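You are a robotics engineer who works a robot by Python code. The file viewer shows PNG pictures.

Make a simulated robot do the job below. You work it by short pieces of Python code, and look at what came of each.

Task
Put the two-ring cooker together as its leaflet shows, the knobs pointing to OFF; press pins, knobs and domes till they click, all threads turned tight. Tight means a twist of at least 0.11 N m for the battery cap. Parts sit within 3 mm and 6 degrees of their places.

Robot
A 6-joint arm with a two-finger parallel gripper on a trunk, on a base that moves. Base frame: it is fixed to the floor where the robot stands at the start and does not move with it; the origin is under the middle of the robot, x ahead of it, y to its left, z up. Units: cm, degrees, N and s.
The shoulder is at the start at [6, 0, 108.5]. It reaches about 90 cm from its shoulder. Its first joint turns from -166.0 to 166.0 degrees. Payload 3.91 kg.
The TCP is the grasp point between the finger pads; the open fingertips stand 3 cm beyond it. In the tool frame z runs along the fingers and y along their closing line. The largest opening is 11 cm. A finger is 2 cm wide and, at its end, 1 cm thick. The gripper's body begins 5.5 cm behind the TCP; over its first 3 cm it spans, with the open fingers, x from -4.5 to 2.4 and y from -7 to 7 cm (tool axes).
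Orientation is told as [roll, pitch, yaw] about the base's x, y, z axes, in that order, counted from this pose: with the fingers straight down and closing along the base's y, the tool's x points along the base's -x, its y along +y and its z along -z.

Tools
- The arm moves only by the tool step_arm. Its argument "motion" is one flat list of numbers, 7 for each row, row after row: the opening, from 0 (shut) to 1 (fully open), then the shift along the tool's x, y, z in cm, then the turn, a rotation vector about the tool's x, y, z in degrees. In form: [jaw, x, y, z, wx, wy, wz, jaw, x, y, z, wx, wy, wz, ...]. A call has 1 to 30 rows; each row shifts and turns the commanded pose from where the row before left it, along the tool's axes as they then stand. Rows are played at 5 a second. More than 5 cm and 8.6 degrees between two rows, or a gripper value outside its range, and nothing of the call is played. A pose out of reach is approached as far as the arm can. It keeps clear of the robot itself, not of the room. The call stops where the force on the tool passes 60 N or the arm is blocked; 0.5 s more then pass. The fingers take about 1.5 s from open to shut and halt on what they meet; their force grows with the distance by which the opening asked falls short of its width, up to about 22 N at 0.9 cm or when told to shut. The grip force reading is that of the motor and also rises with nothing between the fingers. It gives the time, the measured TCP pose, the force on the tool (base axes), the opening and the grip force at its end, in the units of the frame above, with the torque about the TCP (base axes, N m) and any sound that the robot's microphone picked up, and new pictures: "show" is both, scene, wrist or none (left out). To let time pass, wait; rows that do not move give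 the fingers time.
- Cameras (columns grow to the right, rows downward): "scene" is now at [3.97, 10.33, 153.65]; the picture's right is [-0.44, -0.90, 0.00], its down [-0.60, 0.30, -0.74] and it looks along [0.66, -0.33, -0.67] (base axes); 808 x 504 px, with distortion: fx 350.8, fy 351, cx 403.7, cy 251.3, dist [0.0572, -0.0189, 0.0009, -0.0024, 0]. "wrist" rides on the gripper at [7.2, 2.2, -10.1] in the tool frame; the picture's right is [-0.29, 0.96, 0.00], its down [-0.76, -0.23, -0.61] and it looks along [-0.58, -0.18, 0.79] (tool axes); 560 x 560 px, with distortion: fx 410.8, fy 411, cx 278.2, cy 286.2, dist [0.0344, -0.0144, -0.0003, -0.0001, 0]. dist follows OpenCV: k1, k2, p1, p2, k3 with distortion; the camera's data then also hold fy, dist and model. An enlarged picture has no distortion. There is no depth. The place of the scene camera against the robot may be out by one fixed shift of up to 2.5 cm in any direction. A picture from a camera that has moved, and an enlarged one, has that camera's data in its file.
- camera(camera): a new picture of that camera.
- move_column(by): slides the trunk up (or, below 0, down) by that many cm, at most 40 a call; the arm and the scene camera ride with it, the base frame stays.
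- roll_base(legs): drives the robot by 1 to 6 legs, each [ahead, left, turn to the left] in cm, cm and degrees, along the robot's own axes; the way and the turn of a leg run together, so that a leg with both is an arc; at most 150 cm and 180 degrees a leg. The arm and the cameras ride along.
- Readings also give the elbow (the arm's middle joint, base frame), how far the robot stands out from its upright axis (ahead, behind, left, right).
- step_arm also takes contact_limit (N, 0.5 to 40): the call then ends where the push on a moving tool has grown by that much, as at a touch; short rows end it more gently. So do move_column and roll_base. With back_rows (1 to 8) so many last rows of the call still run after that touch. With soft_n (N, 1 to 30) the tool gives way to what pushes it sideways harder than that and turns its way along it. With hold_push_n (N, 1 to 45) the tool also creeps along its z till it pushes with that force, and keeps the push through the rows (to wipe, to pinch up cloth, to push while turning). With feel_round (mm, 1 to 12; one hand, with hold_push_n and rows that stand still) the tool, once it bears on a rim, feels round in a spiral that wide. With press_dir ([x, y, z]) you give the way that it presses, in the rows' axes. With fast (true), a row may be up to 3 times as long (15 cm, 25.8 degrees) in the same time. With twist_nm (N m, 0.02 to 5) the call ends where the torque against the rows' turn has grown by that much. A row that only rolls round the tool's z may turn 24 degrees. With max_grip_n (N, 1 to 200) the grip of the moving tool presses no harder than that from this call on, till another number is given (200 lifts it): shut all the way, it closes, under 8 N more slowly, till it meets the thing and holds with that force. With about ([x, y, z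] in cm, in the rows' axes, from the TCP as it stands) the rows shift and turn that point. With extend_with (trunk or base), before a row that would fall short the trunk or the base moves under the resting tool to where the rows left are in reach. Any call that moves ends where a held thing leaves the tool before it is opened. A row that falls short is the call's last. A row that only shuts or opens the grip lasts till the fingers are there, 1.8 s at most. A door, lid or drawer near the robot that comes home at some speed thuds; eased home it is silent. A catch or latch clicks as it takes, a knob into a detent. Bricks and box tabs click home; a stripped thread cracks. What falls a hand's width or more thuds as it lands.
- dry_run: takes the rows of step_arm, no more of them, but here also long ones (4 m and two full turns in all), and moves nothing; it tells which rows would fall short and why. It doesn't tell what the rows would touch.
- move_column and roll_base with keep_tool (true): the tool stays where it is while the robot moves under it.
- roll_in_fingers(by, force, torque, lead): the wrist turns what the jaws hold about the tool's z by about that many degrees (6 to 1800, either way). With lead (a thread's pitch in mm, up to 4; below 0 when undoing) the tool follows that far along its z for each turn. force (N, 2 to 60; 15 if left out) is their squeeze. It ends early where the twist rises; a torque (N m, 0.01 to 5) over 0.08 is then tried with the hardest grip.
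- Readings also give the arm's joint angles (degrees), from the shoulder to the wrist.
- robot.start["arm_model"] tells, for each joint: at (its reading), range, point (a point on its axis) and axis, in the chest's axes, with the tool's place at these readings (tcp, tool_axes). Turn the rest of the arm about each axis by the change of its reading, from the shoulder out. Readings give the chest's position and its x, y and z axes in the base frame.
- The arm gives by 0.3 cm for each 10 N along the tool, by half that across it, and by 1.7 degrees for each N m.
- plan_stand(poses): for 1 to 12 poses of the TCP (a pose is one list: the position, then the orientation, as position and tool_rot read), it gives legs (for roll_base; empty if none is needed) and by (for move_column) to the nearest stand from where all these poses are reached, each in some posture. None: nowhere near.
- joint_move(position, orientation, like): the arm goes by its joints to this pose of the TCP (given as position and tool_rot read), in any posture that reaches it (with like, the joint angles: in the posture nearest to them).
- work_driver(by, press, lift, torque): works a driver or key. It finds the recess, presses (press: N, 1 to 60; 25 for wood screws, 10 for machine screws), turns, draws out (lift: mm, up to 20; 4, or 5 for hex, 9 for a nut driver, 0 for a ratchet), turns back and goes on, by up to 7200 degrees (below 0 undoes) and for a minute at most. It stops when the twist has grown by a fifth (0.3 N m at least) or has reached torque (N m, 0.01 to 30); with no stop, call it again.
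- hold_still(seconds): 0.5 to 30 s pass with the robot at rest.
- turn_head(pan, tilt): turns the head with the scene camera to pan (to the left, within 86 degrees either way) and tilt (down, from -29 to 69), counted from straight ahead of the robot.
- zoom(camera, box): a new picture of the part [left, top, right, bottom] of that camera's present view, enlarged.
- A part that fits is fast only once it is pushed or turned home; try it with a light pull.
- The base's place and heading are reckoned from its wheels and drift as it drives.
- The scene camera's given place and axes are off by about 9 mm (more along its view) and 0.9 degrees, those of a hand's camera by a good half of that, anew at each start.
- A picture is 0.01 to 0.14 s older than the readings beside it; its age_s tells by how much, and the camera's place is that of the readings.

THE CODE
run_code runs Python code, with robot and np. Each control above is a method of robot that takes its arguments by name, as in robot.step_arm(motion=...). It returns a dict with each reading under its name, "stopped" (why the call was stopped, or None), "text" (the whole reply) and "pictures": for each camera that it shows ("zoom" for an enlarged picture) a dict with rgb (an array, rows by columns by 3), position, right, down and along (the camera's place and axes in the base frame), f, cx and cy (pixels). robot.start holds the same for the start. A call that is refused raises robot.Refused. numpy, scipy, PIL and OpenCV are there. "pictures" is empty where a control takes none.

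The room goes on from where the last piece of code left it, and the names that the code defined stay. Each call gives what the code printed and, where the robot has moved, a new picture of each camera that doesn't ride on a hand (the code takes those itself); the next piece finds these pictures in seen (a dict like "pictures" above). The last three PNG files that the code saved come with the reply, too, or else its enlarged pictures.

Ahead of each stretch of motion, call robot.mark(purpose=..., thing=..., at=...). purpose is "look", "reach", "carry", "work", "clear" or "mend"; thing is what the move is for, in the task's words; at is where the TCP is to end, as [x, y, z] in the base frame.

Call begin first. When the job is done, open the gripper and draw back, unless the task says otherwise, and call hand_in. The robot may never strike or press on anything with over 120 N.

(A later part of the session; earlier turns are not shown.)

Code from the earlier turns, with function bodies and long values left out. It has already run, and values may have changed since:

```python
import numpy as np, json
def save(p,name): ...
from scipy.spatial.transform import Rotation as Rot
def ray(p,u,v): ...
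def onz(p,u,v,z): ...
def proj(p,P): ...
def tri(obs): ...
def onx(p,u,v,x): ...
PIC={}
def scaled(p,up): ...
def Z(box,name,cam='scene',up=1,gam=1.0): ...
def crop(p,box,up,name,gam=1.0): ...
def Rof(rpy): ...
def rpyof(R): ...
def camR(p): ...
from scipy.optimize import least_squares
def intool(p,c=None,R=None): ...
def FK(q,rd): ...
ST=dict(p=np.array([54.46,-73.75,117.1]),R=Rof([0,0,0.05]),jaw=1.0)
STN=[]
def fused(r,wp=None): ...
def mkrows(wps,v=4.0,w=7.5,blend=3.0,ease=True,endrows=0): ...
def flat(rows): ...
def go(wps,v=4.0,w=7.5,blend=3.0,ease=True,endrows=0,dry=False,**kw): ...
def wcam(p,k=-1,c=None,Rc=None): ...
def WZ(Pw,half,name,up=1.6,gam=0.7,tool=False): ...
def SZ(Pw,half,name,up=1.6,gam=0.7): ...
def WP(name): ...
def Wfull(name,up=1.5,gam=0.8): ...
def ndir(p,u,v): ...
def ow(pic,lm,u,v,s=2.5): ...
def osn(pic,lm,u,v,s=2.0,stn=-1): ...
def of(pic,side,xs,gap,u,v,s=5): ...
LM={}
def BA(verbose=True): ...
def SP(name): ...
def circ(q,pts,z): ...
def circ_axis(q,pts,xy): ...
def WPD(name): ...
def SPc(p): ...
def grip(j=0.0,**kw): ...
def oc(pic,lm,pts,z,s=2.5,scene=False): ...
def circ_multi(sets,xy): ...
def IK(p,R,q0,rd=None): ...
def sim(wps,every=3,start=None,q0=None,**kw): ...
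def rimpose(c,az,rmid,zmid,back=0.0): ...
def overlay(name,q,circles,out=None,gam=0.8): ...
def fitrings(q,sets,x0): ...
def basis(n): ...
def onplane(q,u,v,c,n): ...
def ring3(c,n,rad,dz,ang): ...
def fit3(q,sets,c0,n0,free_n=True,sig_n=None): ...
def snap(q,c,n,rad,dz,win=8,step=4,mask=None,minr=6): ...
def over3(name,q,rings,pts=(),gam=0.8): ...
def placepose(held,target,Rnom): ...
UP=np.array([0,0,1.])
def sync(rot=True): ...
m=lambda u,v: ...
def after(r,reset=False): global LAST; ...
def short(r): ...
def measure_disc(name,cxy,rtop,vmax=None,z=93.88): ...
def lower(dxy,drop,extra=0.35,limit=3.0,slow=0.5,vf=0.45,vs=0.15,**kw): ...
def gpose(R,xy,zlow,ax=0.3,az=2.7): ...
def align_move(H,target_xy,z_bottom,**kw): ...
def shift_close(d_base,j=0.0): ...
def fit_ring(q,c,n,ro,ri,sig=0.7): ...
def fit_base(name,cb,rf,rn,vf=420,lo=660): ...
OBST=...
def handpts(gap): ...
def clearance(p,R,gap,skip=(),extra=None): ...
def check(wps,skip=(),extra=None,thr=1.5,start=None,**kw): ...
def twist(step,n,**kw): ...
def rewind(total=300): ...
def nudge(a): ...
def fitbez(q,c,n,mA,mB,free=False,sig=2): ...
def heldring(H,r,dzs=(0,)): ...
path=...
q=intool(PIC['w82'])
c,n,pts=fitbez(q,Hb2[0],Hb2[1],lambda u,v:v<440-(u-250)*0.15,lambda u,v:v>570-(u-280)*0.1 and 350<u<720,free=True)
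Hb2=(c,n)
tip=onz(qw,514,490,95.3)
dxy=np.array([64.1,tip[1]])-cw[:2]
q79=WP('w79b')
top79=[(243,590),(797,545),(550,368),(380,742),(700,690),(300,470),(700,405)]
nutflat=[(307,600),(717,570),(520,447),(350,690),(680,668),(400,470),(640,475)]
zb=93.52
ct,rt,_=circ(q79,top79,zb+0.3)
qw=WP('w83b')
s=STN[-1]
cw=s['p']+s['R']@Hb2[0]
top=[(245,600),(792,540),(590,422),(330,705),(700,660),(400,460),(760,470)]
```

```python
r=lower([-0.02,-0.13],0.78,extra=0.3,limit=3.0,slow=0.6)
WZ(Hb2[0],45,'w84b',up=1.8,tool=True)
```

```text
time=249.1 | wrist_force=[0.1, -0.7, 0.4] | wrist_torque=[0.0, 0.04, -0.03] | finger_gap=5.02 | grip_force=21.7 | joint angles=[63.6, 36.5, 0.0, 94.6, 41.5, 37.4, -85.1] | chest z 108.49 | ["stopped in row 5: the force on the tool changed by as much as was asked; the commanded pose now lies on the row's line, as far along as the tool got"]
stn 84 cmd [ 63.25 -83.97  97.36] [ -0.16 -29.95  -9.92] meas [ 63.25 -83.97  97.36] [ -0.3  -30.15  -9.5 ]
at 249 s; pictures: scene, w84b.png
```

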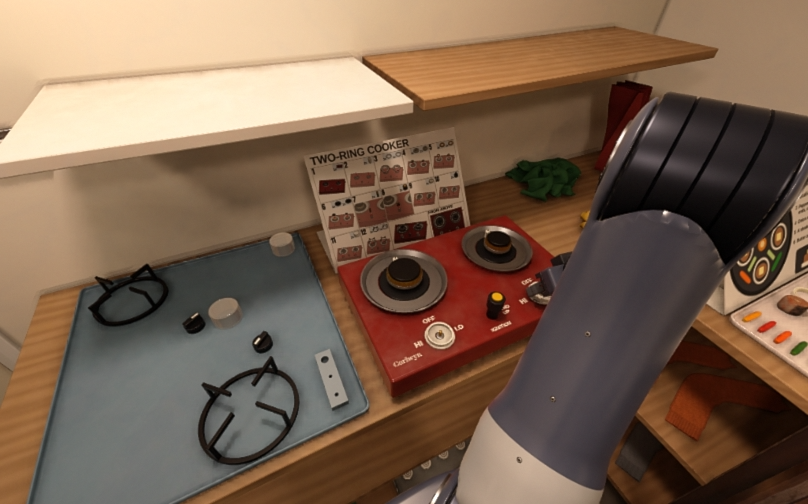

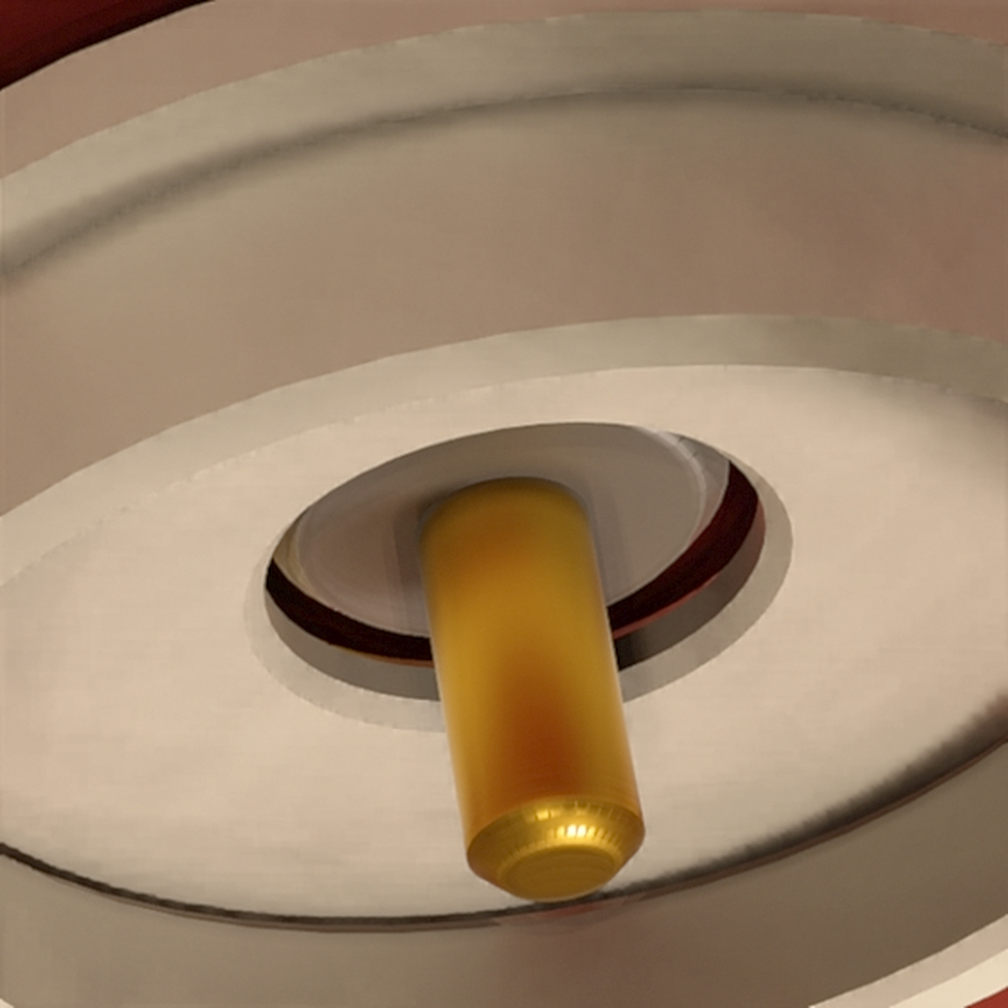

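```python
qw=WP('w84b'); s=STN[-1]; cw=s['p']+s['R']@Hb2[0]; print('ring',cw)
print(circ(qw,top,cw[2]+0.3))
nf=[(298,560),(330,600),(420,628),(620,592),(680,545),(702,495),(670,445)]
for dz in (-0.05,0.0,0.05,0.1): print(dz,circ(qw,nf,cw[2]+dz))
```

```text
ring [ 64.27 -84.14  93.81]
(array([ 64.3 , -84.14,  94.11]), np.float64(0.9300842069625523), np.float64(0.0168682601835467))
-0.05 (array([ 64.44, -84.23,  93.76]), np.float64(0.6971151989218436), np.float64(0.017103179807063773))
0.0 (array([ 64.37, -84.2 ,  93.81]), np.float64(0.6930925355995818), np.float64(0.017004486890471293))
0.05 (array([ 64.29, -84.18,  93.86]), np.float64(0.6890698722780154), np.float64(0.016905793975747874))
0.1 (array([ 64.22, -84.15,  93.91]), np.float64(0.6850472089438803), np.float64(0.016807101047925044))
at 249 s; pictures: none, as the robot has not moved
```

```python
r=lower([-0.02,-0.02],0.28,extra=0.2,limit=5.5,slow=0.28,vs=0.08)
WZ(Hb2[0],45,'w85b',up=1.8,tool=True)
s=STN[-1]; print('ring',s['p']+s['R']@Hb2[0])
```

```text
time=250.4 | wrist_force=[0.3, 0.7, 4.5] | wrist_torque=[0.14, 0.05, 0.01] | finger_gap=5.02 | grip_force=22.3 | joint angles=[63.7, 37.0, 0.0, 94.6, 41.8, 37.3, -85.5] | chest z 108.5 | []
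stn 85 cmd [ 63.23 -83.99  96.88] [ -0.16 -29.95  -9.92] meas [ 63.25 -83.97  97.11] [ -0.2  -30.1   -9.59]
ring [ 64.27 -84.13  93.56]
at 250 s; pictures: scene, w85b.png
```

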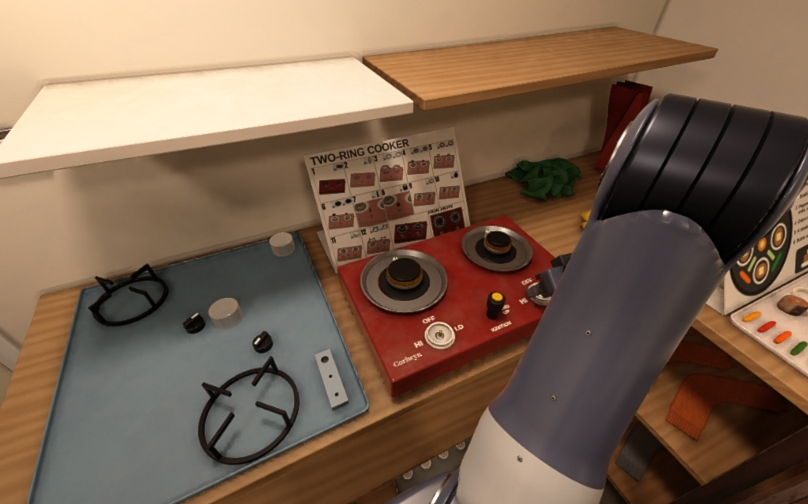

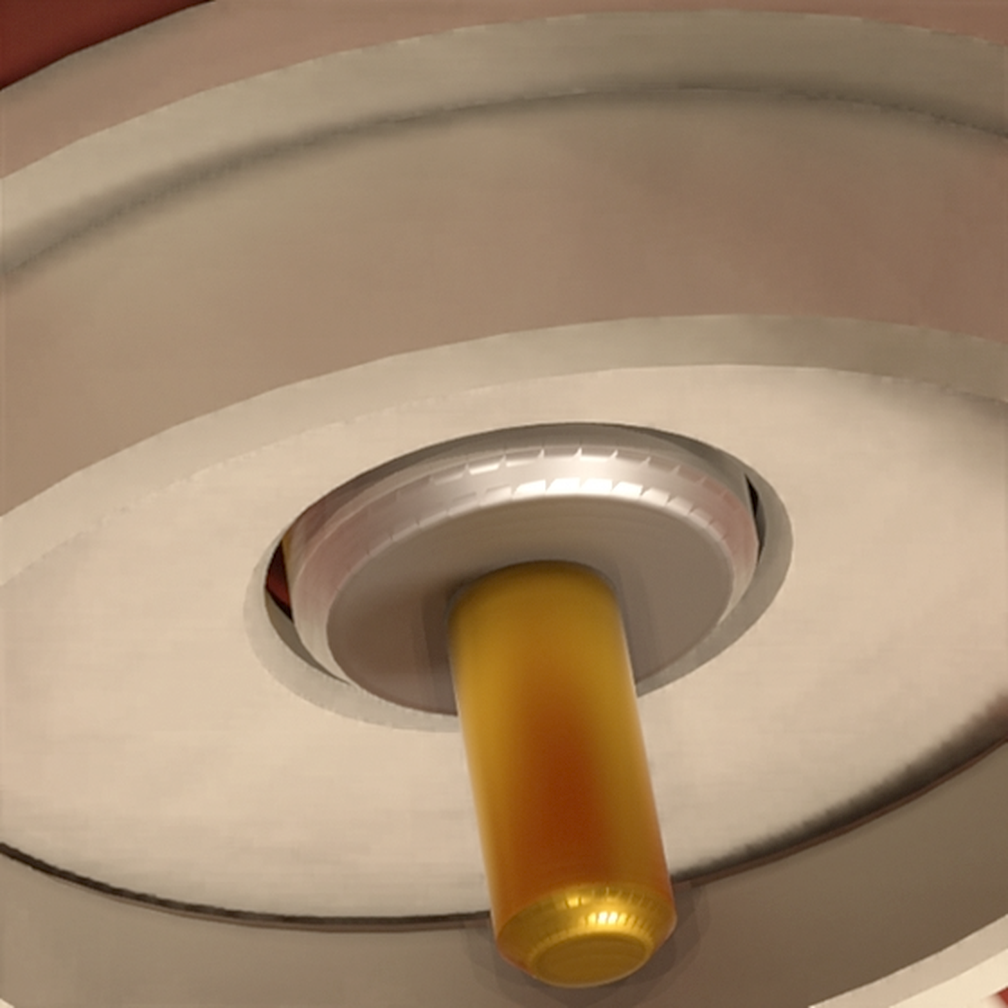

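```python
OBST['bezR']=(64.22,-84.1,2.9,94.7)
SZ([83.45,-26.8,88],16,'sk1',up=1.3,gam=0.5)
SZ([95.05,-14.55,88],16,'sk2',up=1.3,gam=0.5)
p=Z([385,180,475,250],'lf','scene',up=2.0,gam=0.9)
```

```text
at 250 s; pictures: sk1.png, sk2.png, lf.png
```

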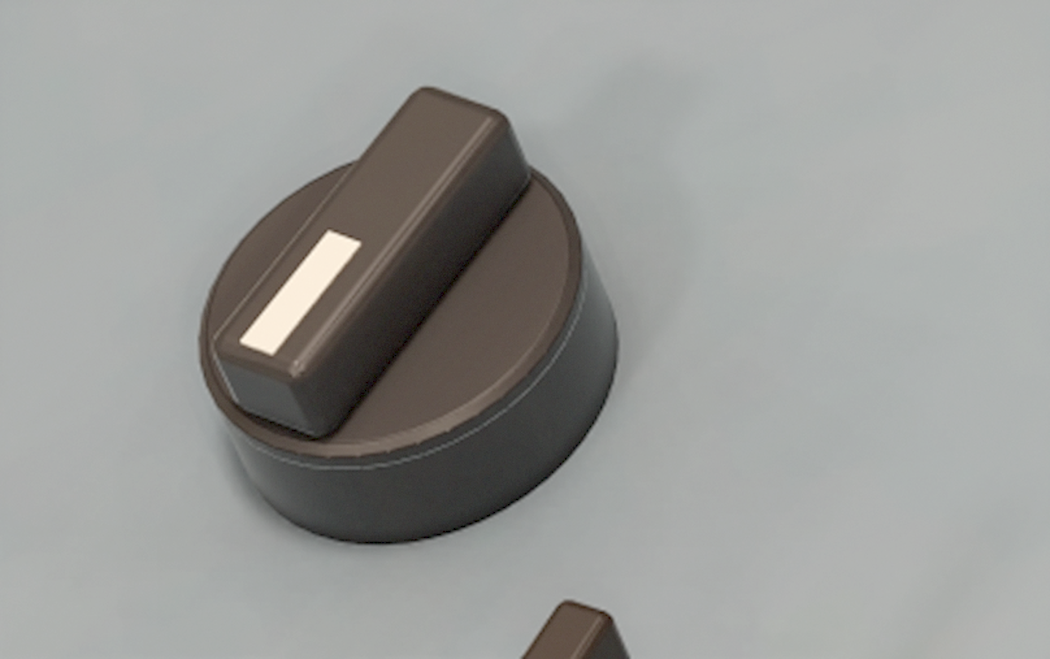

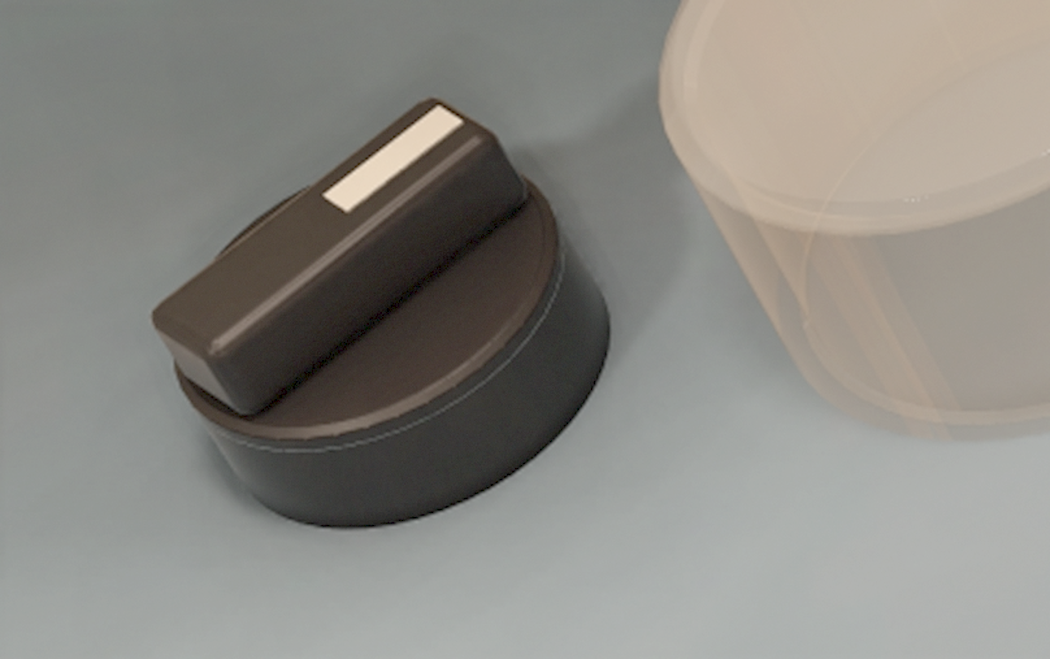

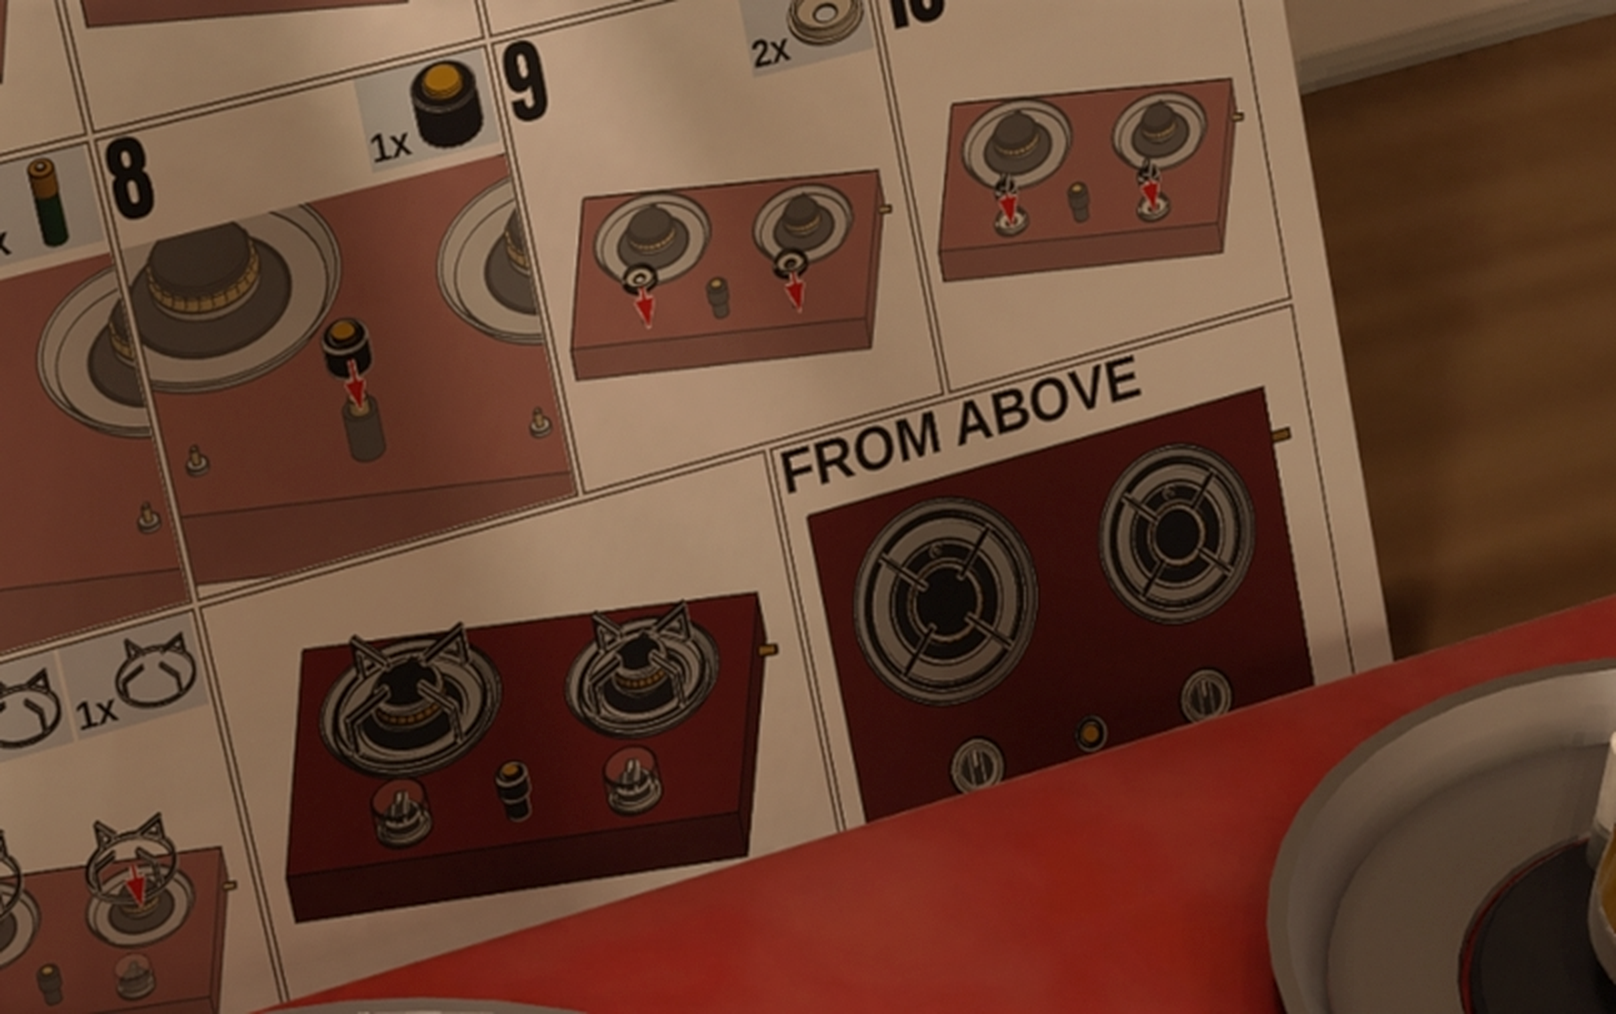

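```python
KN={}
for nm,bot,topc,mk,bar in (
 ('sk1',[(255,492),(310,532),(380,543),(470,522),(550,465),(605,395),(618,345)],[(200,330),(240,237),(350,163),(565,205),(582,255),(245,450),(360,469),(470,432),(555,355)],[(329,231),(361,241),(274,355),(240,344)],[(425,87),(500,112),(297,375),(215,348)]),
 ('sk2',[(245,490),(300,521),(360,528),(450,505),(540,447),(598,370),(609,325)],[(178,385),(230,440),(290,452),(400,425),(500,362),(555,290),(560,245),(545,200),(225,248),(305,187)],[(323,196),(346,212),(463,121),(440,105)],[(153,318),(210,352),(490,135),(430,98)])):
    q=SP(nm); c,r,e=circ(q,bot,86.4); print(nm,'bottom',c,r,e)
    print(' top',circ_axis(q,topc,c[:2]))
    o,dv=ray(q,*np.mean(bar,0)); t=((c[:2]-o[:2])@dv[:2])/(dv[:2]@dv[:2]); P=o+t*dv; print(' bar centre',P)
    M=np.array([onz(q,u,v,P[2]) for u,v in mk]); B=np.array([onz(q,u,v,P[2]) for u,v in bar])
    dv=(M[2]+M[3]-M[0]-M[1])/2; az=np.degrees(np.arctan2(dv[1],dv[0])); print(' mark',M,az,np.linalg.norm(dv)); print(' bar',B, [np.linalg.norm(B[i]-B[(i+1)%4]).round(2) for i in range(4)])
    KN[nm]=(c,az)
```

```text
sk1 bottom [ 83.51 -26.77  86.4 ] 1.9268356868036896 0.04326867896415365
 top (array([87.76,  1.94]), np.float64(0.049840237774960716))
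 bar centre [ 83.51 -26.77  89.07]
 mark [[ 83.64 -26.5   89.07]
 [ 83.38 -26.77  89.07]
 [ 82.38 -25.75  89.07]
 [ 82.66 -25.46  89.07]] 133.93924745579812 1.4283480791329348
 bar [[ 85.01 -27.7   89.07]
 [ 84.36 -28.33  89.07]
 [ 82.04 -25.91  89.07]
 [ 82.72 -25.23  89.07]] [np.float64(0.91), np.float64(3.35), np.float64(0.97), np.float64(3.37)]
sk2 bottom [ 94.99 -14.55  86.4 ] 1.900184501153691 0.0192428528246531
 top (array([87.86,  1.94]), np.float64(0.048958740593560535))
 bar centre [ 94.98 -14.55  89.14]
 mark [[ 95.4  -14.59  89.14]
 [ 95.06 -14.8   89.14]
 [ 95.83 -15.99  89.14]
 [ 96.18 -15.78  89.14]] -57.0690468461255 1.4218162860357728
 bar [[ 94.45 -12.91  89.14]
 [ 93.71 -13.43  89.14]
 [ 95.5  -16.24  89.14]
 [ 96.33 -15.69  89.14]] [np.float64(0.9), np.float64(3.33), np.float64(0.99), np.float64(3.36)]
at 250 s; pictures: none, as the robot has not moved
```

```python
p0=ST['p'].copy()
RK=Rof([0,0,134]); pK=np.array([83.5,-26.77,91.5])
ST['jaw']=0.56
path=[(p0+[0,0,3.2],None,0.56),([66,-77,104],Rof([0,-24,5]),0.5),([73,-55,104],Rof([0,-10,65]),0.4),([82,-31,98],Rof([0,0,126]),0.28),(pK+[0,0,3],RK,0.27),(pK,RK,0.27)]
check(path,skip=('bezR','knobN'),thr=2.5,v=4.5,w=7.8,blend=2.5); sim(path,v=4.5,w=7.8,blend=2.5,every=2); ST['jaw']=0
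```

```text
('finger', 'cooker') 0.92 at 0 / 63 [ 63.23 -83.99  97.63]
('finger', 'tube') 1.5 at 11 / 63 [ 66.91 -74.15 104.  ]
('finger', 'table') 2.1 at 62 / 63 [ 83.5  -26.77  91.5 ]
('finger', 'spR') 2.22 at 0 / 63 [ 63.23 -83.99  97.63]
0 [ 63.25 -83.94  99.09] [ 64.  35.  94.  39.  39. -82.] wrist [ 53.18 -82.12 116.85] err 0.00
2 [ 65.49 -78.29 103.26] [ 57.  28.  94.  29.  48. -77.] wrist [ 56.8  -78.58 121.82] err 0.00
4 [ 67.44 -72.47 104.  ] [ 49.  25.  96.  24.  52. -81.] wrist [ 60.23 -74.29 123.1 ] err 0.00
6 [ 69.22 -66.88 104.  ] [ 41.  23.  97.  20.  54. -85.] wrist [ 63.66 -69.68 123.53] err 0.00
8 [ 71.  -61.3 104. ] [ 32.  23.  97.  16.  57. -88.] wrist [ 67.3  -64.59 123.89] err 0.00
10 [ 72.78 -55.7  103.97] [ 22.  24.  95.  12.  60. -91.] wrist [ 71.03 -58.97 124.13] err 0.00
12 [ 74.98 -49.71 102.68] [ 12.  26.  94.   9.  59. -95.] wrist [ 74.1  -52.4  122.98] err 0.00
14 [ 77.26 -43.64 101.16] [  2.  30.  91.   6.  58. -99.] wrist [ 76.9  -45.56 121.57] err 0.00
16 [ 79.53 -37.58  99.64] [  -7.   35.   86.    3.   58. -104.] wrist [ 79.48 -38.6  120.12] err 0.00
18 [ 81.81 -31.49  97.99] [ -14.   41.   79.    0.   60. -110.] wrist [ 81.82 -31.57 118.49] err 0.00
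20 [ 83.5  -26.77  93.07] [ -19.   50.   74.   -0.   57. -115.] wrist [ 83.5  -26.77 113.57] err 0.00
21 [ 83.5  -26.77  91.5 ] [ -19.   51.   74.   -0.   55. -115.] wrist [ 83.5  -26.77 112.  ] err 0.00
rows 22 max step 5.119791043614862
at 250 s; pictures: none, as the robot has not moved
```

```python
path[1]=([66.5,-78,104.3],Rof([0,-24,5]),0.5)
robot.mark(purpose='clear',thing='knob guard ring',at=list(map(float,p0+[0,0,3.2])))
grip(0.56)
robot.mark(purpose='reach',thing='knob',at=[83.5,-26.77,91.1])
r=go(path,v=4.5,w=7.8,blend=2.5,endrows=1)
WZ([83.5,-26.77,87.8],110,'w86',up=1.8,gam=0.55)
SZ([64.2,-84.1,94],18,'s86',up=1.2)
```

```text
time=251.8 | wrist_force=[0.6, 0.0, -0.2] | wrist_torque=[0.05, -0.01, 0.02] | finger_gap=6.11 | grip_force=0.1 | joint angles=[63.8, 37.1, 0.0, 94.4, 41.8, 37.3, -85.4] | chest z 108.49 | ['mean force: [0.16, 0.08, 0.43]']
time=257.2 | wrist_force=[0.2, 0.0, -0.2] | wrist_torque=[-0.02, 0.0, 0.02] | finger_gap=3.04 | grip_force=0.0 | joint angles=[-19.2, 50.5, 0.0, 74.7, 0.0, 54.8, -115.1] | chest z 108.59 | []
stn 86 cmd [ 83.5  -26.77  91.5 ] [  0.   0. 134.] meas [ 83.25 -26.75  91.66] [ -0.14   0.06 134.28]
at 257 s; pictures: scene, w86.png, s86.png
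```

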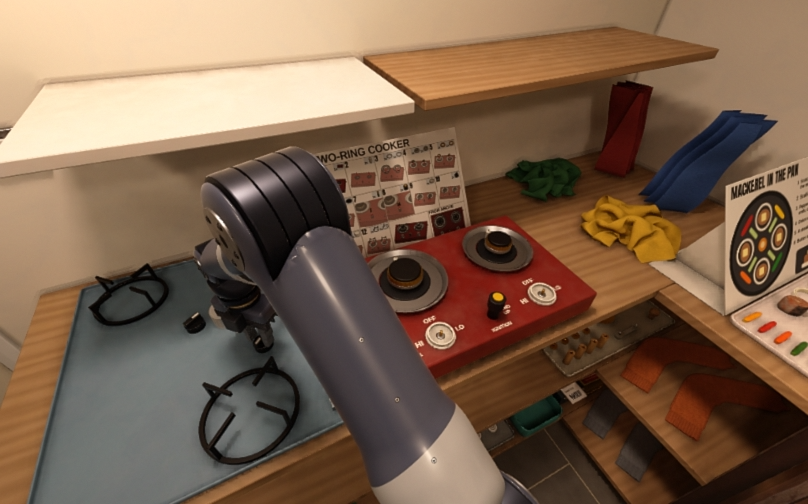

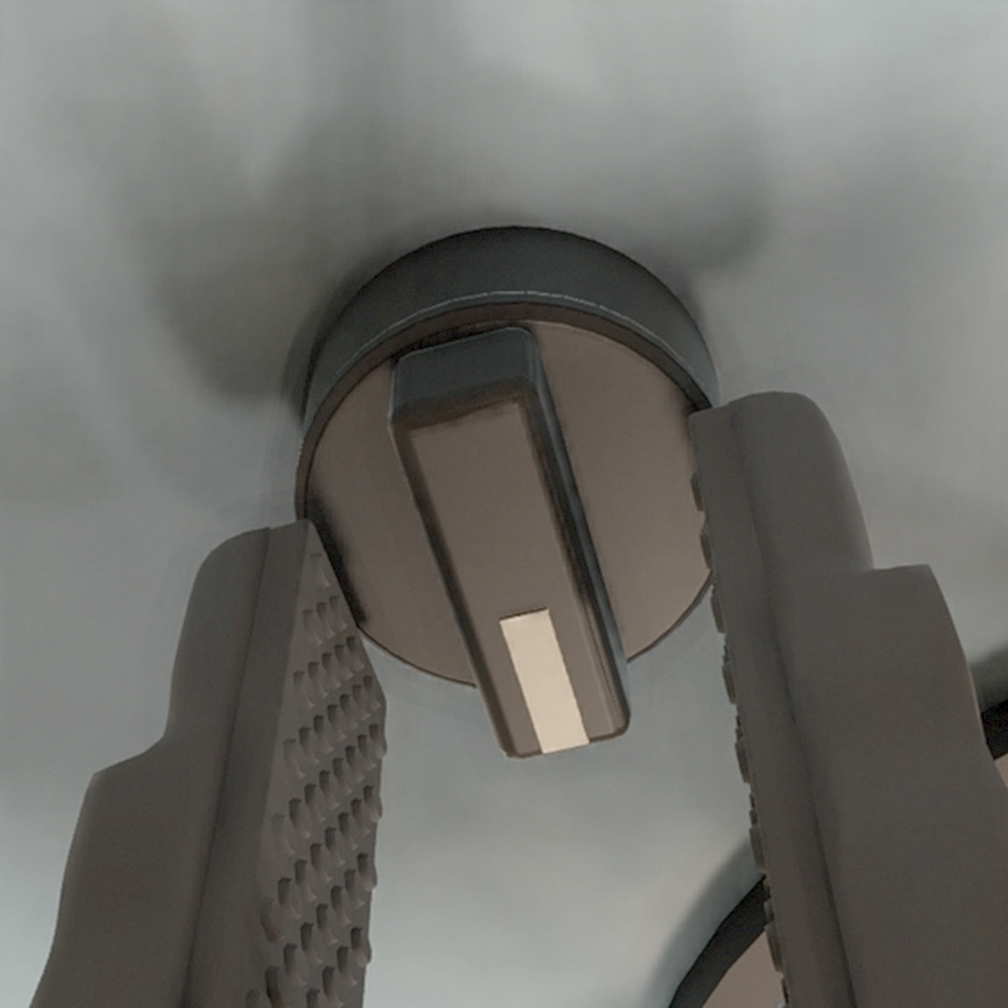

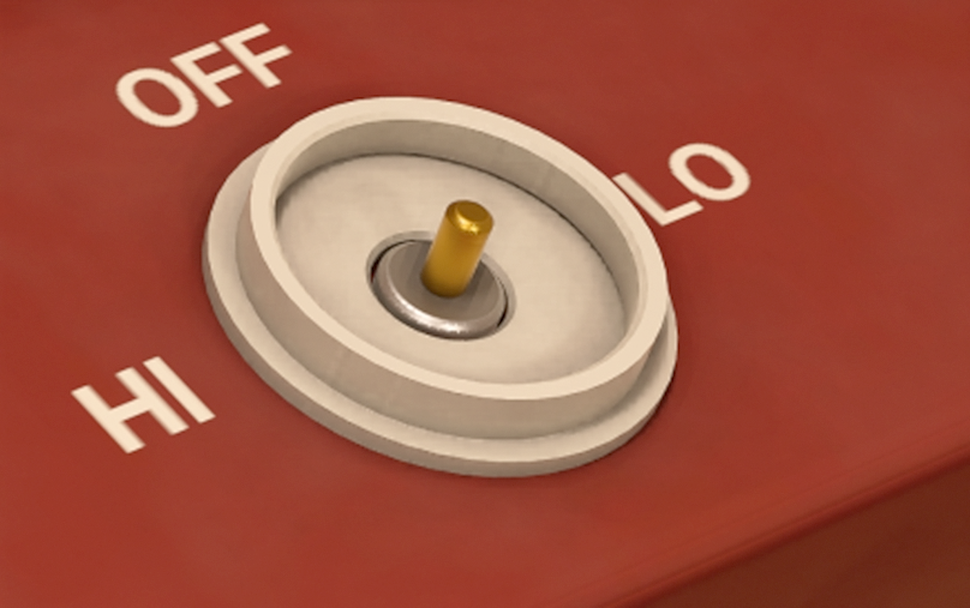

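```python
q=WP('w86'); s=STN[-1]
bot=[(520,226),(430,243),(360,295),(318,365),(600,245),(670,300),(708,365)]
for zf in (86.3,86.4,86.5): print(circ(q,bot,zf))
c,r,e=circ(q,bot,86.4)
seam=[(520,292),(440,305),(380,335),(330,390),(600,306),(670,352),(710,395)]
print('seam',circ_axis(q,seam,c[:2]))
far=[(365,635),(420,668),(475,687),(630,660),(680,620),(710,580)]
print('far edge',circ_axis(q,far,c[:2]))
flat_=[(530,321),(600,338),(660,378),(385,365),(335,425),(308,500)]
print('flat',circ_axis(q,flat_,c[:2]))
bar=[(408,430),(518,402),(620,735),(515,756)]
for zt in (89.0,89.1,89.2):
    B=np.array([onz(q,u,v,zt) for u,v in bar]); print(zt,B.mean(0),[np.linalg.norm(B[i]-B[(i+1)%4]).round(2) for i in range(4)])
M=np.array([onz(q,u,v,89.1) for u,v in [(499,618),(548,608),(589,743),(542,753)]]); dv=M[2]+M[3]-M[0]-M[1]; print(np.degrees(np.arctan2(dv[1],dv[0])))
dv=B[2]+B[3]-B[0]-B[1]; print(np.degrees(np.arctan2(dv[1],dv[0])))
print(s['R'].T@(c-s['p']))
```

```text
(array([ 83.43, -26.82,  86.3 ]), np.float64(1.8523101850372041), np.float64(0.021501195989340305))
(array([ 83.46, -26.87,  86.4 ]), np.float64(1.840644495006662), np.float64(0.021365783306039665))
(array([ 83.48, -26.91,  86.5 ]), np.float64(1.8289788049780993), np.float64(0.021230370624502726))
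seam (array([87.83,  1.86]), np.float64(0.027705064786209377))
far edge (array([88.09,  1.84]), np.float64(0.022393429282230093))
flat (array([88.12,  1.73]), np.float64(0.030516379005548044))
89.0 [ 83.33 -26.69  89.  ] [np.float64(0.88), np.float64(3.3), np.float64(0.94), np.float64(3.28)]
89.1 [ 83.36 -26.74  89.1 ] [np.float64(0.87), np.float64(3.28), np.float64(0.93), np.float64(3.25)]
89.2 [ 83.39 -26.8   89.2 ] [np.float64(0.87), np.float64(3.25), np.float64(0.92), np.float64(3.23)]
132.60544852929885
132.91544346814717
[ 0.23 -0.06  5.26]
at 257 s; pictures: none, as the robot has not moved
```

```python
d=np.array([83.41,-26.81,91.12])-s['p']; dd=ST['R'].T@d
r=robot.step_arm(motion=flat([[0.22,*(dd*0.7),0,0,1.2],[0.17,*(dd*0.3),0,0,0],[0,0,0,0,0,0,0]]))
ST['p']=ST['p']+d; ST['R']=ST['R']@Rot.from_rotvec([0,0,np.radians(1.2)]).as_matrix(); ST['jaw']=0; short(r); after(r)
WZ([83.41,-26.81,87.8],110,'w87',up=1.8,gam=0.55)
```

```text
time=258.3 | wrist_force=[-0.1, 0.9, 1.1] | wrist_torque=[0.04, 0.06, 0.0] | finger_gap=1.12 | grip_force=22.5 | joint angles=[-19.0, 51.3, 0.0, 74.1, 0.0, 54.6, -113.8] | chest z 108.6 | []
stn 87 cmd [ 83.66 -26.83  90.96] [  0.    0.  132.8] meas [ 83.47 -26.78  91.13] [  0.1    0.03 132.95]
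at 258 s; pictures: scene, w87.png
```

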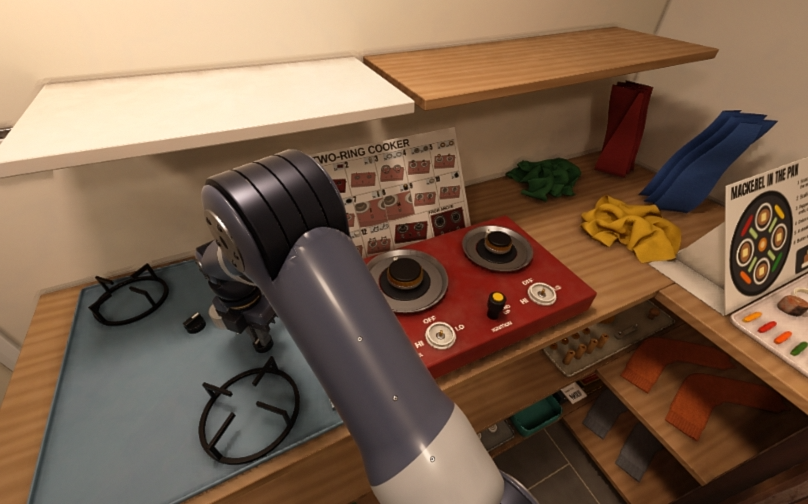

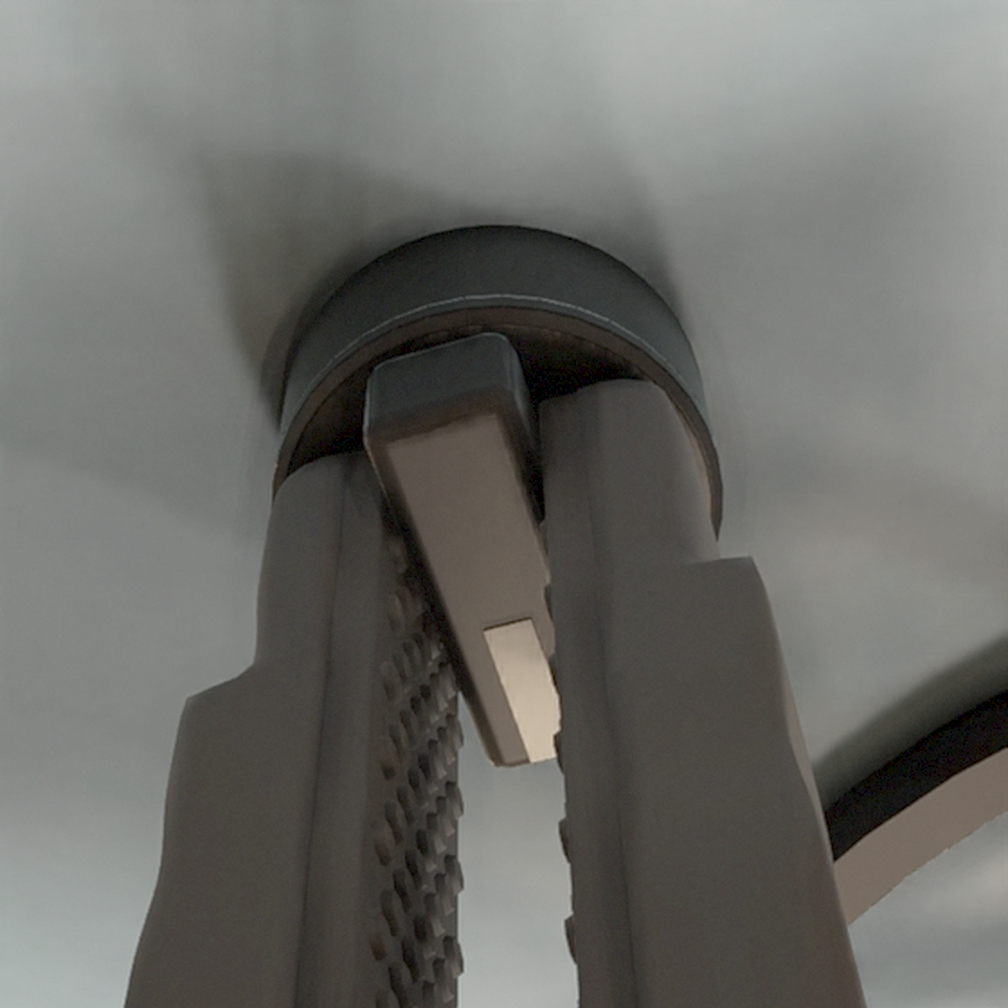

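```python
qt=intool(PIC['w87'])
def fitknob(qt,c,zb,mask):
    n=np.array([0,0,-1.]); c=np.array([c[0],c[1],zb]); rr=1.88
    for win in (8,5):
        a=snap(qt,c,n,rr,0,win=win,mask=mask,step=3)
        f=lambda x:[np.linalg.norm(onz(qt,u,v,zb)[:2]-x[:2])-x[2] for u,v in a]
        s_=least_squares(f,[*c[:2],rr],loss='soft_l1',f_scale=0.02); c=np.r_[s_.x[:2],zb]; rr=s_.x[2]
    print('knob',c,round(rr,3),len(a),np.sqrt(np.mean(s_.fun**2)).round(4)); return c,rr,a
for zb in (4.6,4.73,4.85): c,rr,a=fitknob(qt,[0,0],zb,lambda u,v:v<385)
# bar top: near end and far end
for zt in (1.8,1.93,2.05):
    B=np.array([onz(qt,u,v,zt) for u,v in [(383,445),(497,413),(497,765),(528,763),(484,630),(531,618)]]); print(zt,B[:,:2].round(2).tolist())
c,rr,a=fitknob(qt,[0,0],4.73,lambda u,v:v<385)
over3('w87',qt,[(c,[0,0,-1],rr,0),(c,[0,0,-1],rr,1.45),(c,[0,0,-1],rr-0.1,1.6)],a,gam=0.55)
```

```text
knob [0.07 0.02 4.6 ] 1.874 50 0.0083
knob [-0.    0.    4.73] 1.89 50 0.0085
knob [-0.07 -0.02  4.85] 1.909 48 0.0043
1.8 [[1.6, -0.44], [1.61, 0.44], [-1.55, -0.48], [-1.61, -0.23], [-0.21, -0.2], [-0.21, 0.19]]
1.93 [[1.53, -0.47], [1.54, 0.42], [-1.66, -0.51], [-1.71, -0.25], [-0.29, -0.22], [-0.29, 0.17]]
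2.05 [[1.47, -0.49], [1.48, 0.41], [-1.75, -0.53], [-1.8, -0.27], [-0.37, -0.24], [-0.37, 0.15]]
knob [-0.    0.    4.73] 1.89 50 0.0085
at 258 s; pictures: w87.png
```

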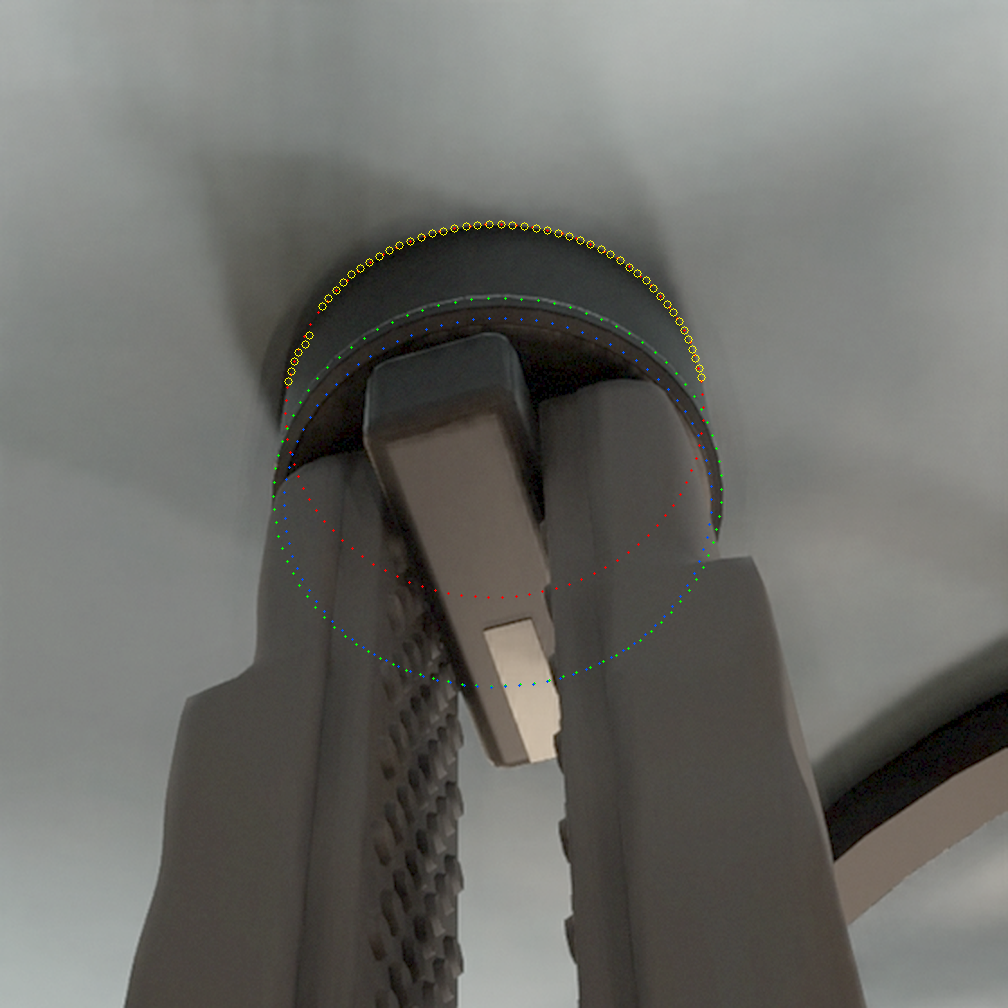

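```python
Hk=(np.array([-0.02,0,4.76]),np.array([0,0,-1.]))
for nm,off,sp,hi,lo in (('s80',(281,69),(437,287),(139,402),(692,180)),('s86',(204,77),(447,285),(143,404),(682,186))):
    q=SP(nm); O=onz(q,*off,93.57); S=onz(q,*sp,93.9); Hh=onz(q,*hi,93.57); L=onz(q,*lo,93.57)
    print(nm,S,O,np.degrees(np.arctan2(*(O-S)[1::-1])),np.degrees(np.arctan2(*(Hh-L)[1::-1]))-90)
p0=ST['p'].copy(); Rp=Rof([0,0,-1.1]); pp=np.array([64.68,-58.62,100.45])
path=[(p0+[0,0,4],None,0),([79,-36,101],Rof([0,0,100]),0),(pp+[1.2,2.0,1.5],Rof([0,0,8]),0),(pp+[0,0,0.7],Rp,0),(pp,Rp,0)]
check(path,skip=('knobN',),gap=1.1,extra=heldring(Hk,1.9),thr=2.5,v=4.5,w=7.8); sim(path,v=4.5,w=7.8)
```

```text
s80 [ 64.51 -58.67  93.9 ] [ 69.01 -58.71  93.57] -0.43741044710753374 -1.6198415864588753
s86 [ 64.08 -84.18  93.9 ] [ 68.57 -84.13  93.57] 0.6491356170426705 -1.4138438616165843
('held', 'table') 0.56 at 0 / 56 [ 83.66 -26.83  91.72]
('held', 'bezL') 0.99 at 55 / 56 [ 64.68 -58.62 100.45]
('held', 'spL') 1.13 at 55 / 56 [ 64.68 -58.62 100.45]
('held', 'cooker') 2.09 at 55 / 56 [ 64.68 -58.62 100.45]
('finger', 'spL') 2.15 at 55 / 56 [ 64.68 -58.62 100.45]
('finger', 'table') 2.32 at 0 / 56 [ 83.66 -26.83  91.72]
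0 [ 83.66 -26.83  93.18] [ -19.   50.   73.    0.   57. -114.] wrist [ 83.66 -26.83 113.68] err 0.00
3 [ 80.94 -32.19  98.49] [ -14.   39.   81.    0.   59. -100.] wrist [ 80.94 -32.19 118.99] err 0.00
6 [ 77.66 -38.11 101.1 ] [ -7.  31.  89.   0.  59. -83.] wrist [ 77.66 -38.11 121.6 ] err 0.00
9 [ 74.37 -43.27 101.33] [ -1.  26.  96.   0.  57. -67.] wrist [ 74.37 -43.27 121.83] err 0.00
12 [ 71.09 -48.43 101.57] [  7.  22. 102.   0.  56. -52.] wrist [ 71.09 -48.43 122.07] err 0.00
15 [ 67.8  -53.6  101.81] [ 16.  19. 106.   0.  55. -38.] wrist [ 67.8  -53.6  122.31] err 0.00
18 [ 64.87 -58.3  101.28] [ 25.  18. 108.   0.  54. -26.] wrist [ 64.87 -58.3  121.78] err 0.00
19 [ 64.68 -58.62 100.45] [ 26.  19. 109.   0.  52. -25.] wrist [ 64.68 -58.62 120.95] err 0.00
rows 20 max step 5.714242204844453
at 258 s; pictures: none, as the robot has not moved
```

```python
pp=np.array([64.72,-58.62,100.4])
path=[(p0+[0,0,4],None,0),([79,-36,101],Rof([0,0,100]),0),(pp+[1.2,2.0,1.6],Rof([0,0,8]),0),(pp+[0,0,0.9],Rp,0),(pp,Rp,0)]
robot.mark(purpose='carry',thing='knob',at=[64.64,-58.6,98.7])
r=go(path,v=4.5,w=7.8,blend=2.5,endrows=1); del OBST['knobN']
WZ([0,0,5.0],125,'w88',up=1.8,gam=0.7,tool=True)
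```

```text
time=263.7 | wrist_force=[-0.2, 0.1, 0.1] | wrist_torque=[-0.03, 0.01, 0.03] | finger_gap=1.11 | grip_force=21.9 | joint angles=[26.0, 19.1, 0.0, 108.6, 0.3, 52.2, -25.3] | chest z 108.51 | []
stn 88 cmd [ 64.72 -58.62 100.4 ] [ 0.   0.  -1.1] meas [ 64.61 -58.68 100.43] [ 0.06 -0.11 -0.72]
at 264 s; pictures: scene, w88.png
```

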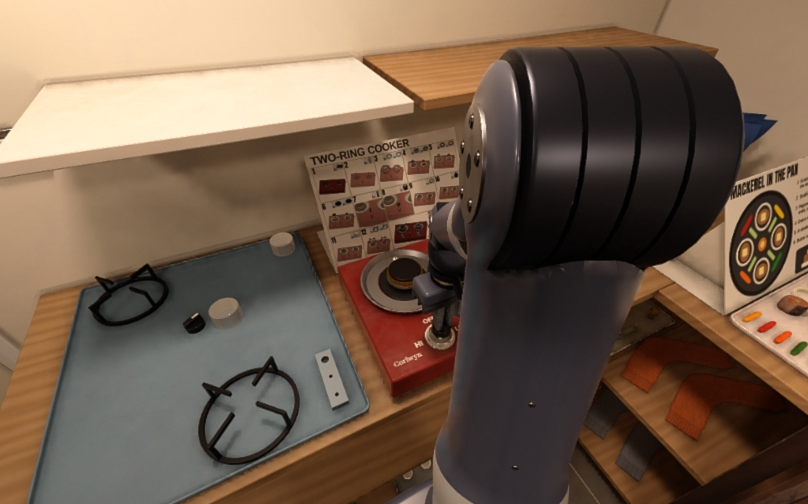

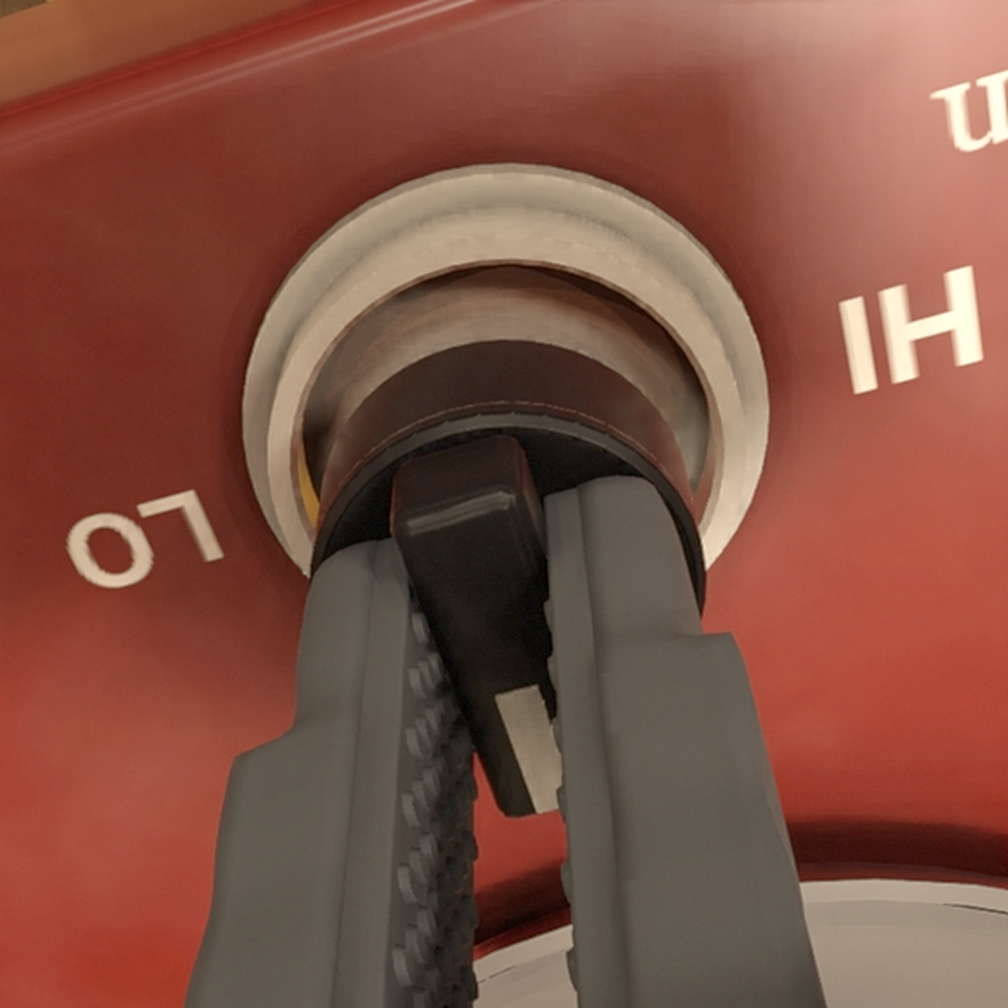

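```python
def knob_vs_bez(name,c0,vmaxK=470,vmaxB=400):
    qt=intool(PIC[name]); qw=WP(name); s=STN[PIC[name]['stn']]
    ck,rr,ak=fitknob(qt,[0,0],4.76,lambda u,v:v<vmaxK)
    out=[]
    for z in (93.5,93.57,93.64):
        c=np.r_[c0[:2],z]; rad=2.89
        for win in (12,7,4):
            a=snap(qw,c,UP,rad,0,win=win,mask=lambda u,v:v<vmaxB,step=3)
            f=lambda x:[np.linalg.norm(onz(qw,u,v,z)[:2]-x[:2])-x[2] for u,v in a]
            s_=least_squares(f,[*c[:2],rad],loss='soft_l1',f_scale=0.02); c=np.r_[s_.x[:2],z]; rad=s_.x[2]
        print('flange',c,round(rad,3),len(a),np.sqrt(np.mean(s_.fun**2)).round(4)); out.append((c,rad,a))
    kw_=s['p']+s['R']@ck; print('knob world',kw_)
    c,rad,a=out[1]
    over3(name,qw,[(c,UP,rad,0),(c,UP,2.6,1.1),(c,UP,2.38,1.1),(kw_,UP,rr,0)],a+ak,gam=0.7)
    return kw_,c
kw_,cb=knob_vs_bez('w88',[64.64,-58.6])
```

```text
knob [-0.03 -0.01  4.76] 1.903 50 0.0087
flange [ 64.72 -58.66  93.5 ] 2.948 52 0.0128
flange [ 64.69 -58.65  93.57] 2.937 52 0.0129
flange [ 64.65 -58.64  93.64] 2.925 52 0.0129
knob world [ 64.65 -58.69  95.67]
at 264 s; pictures: w88.png
```

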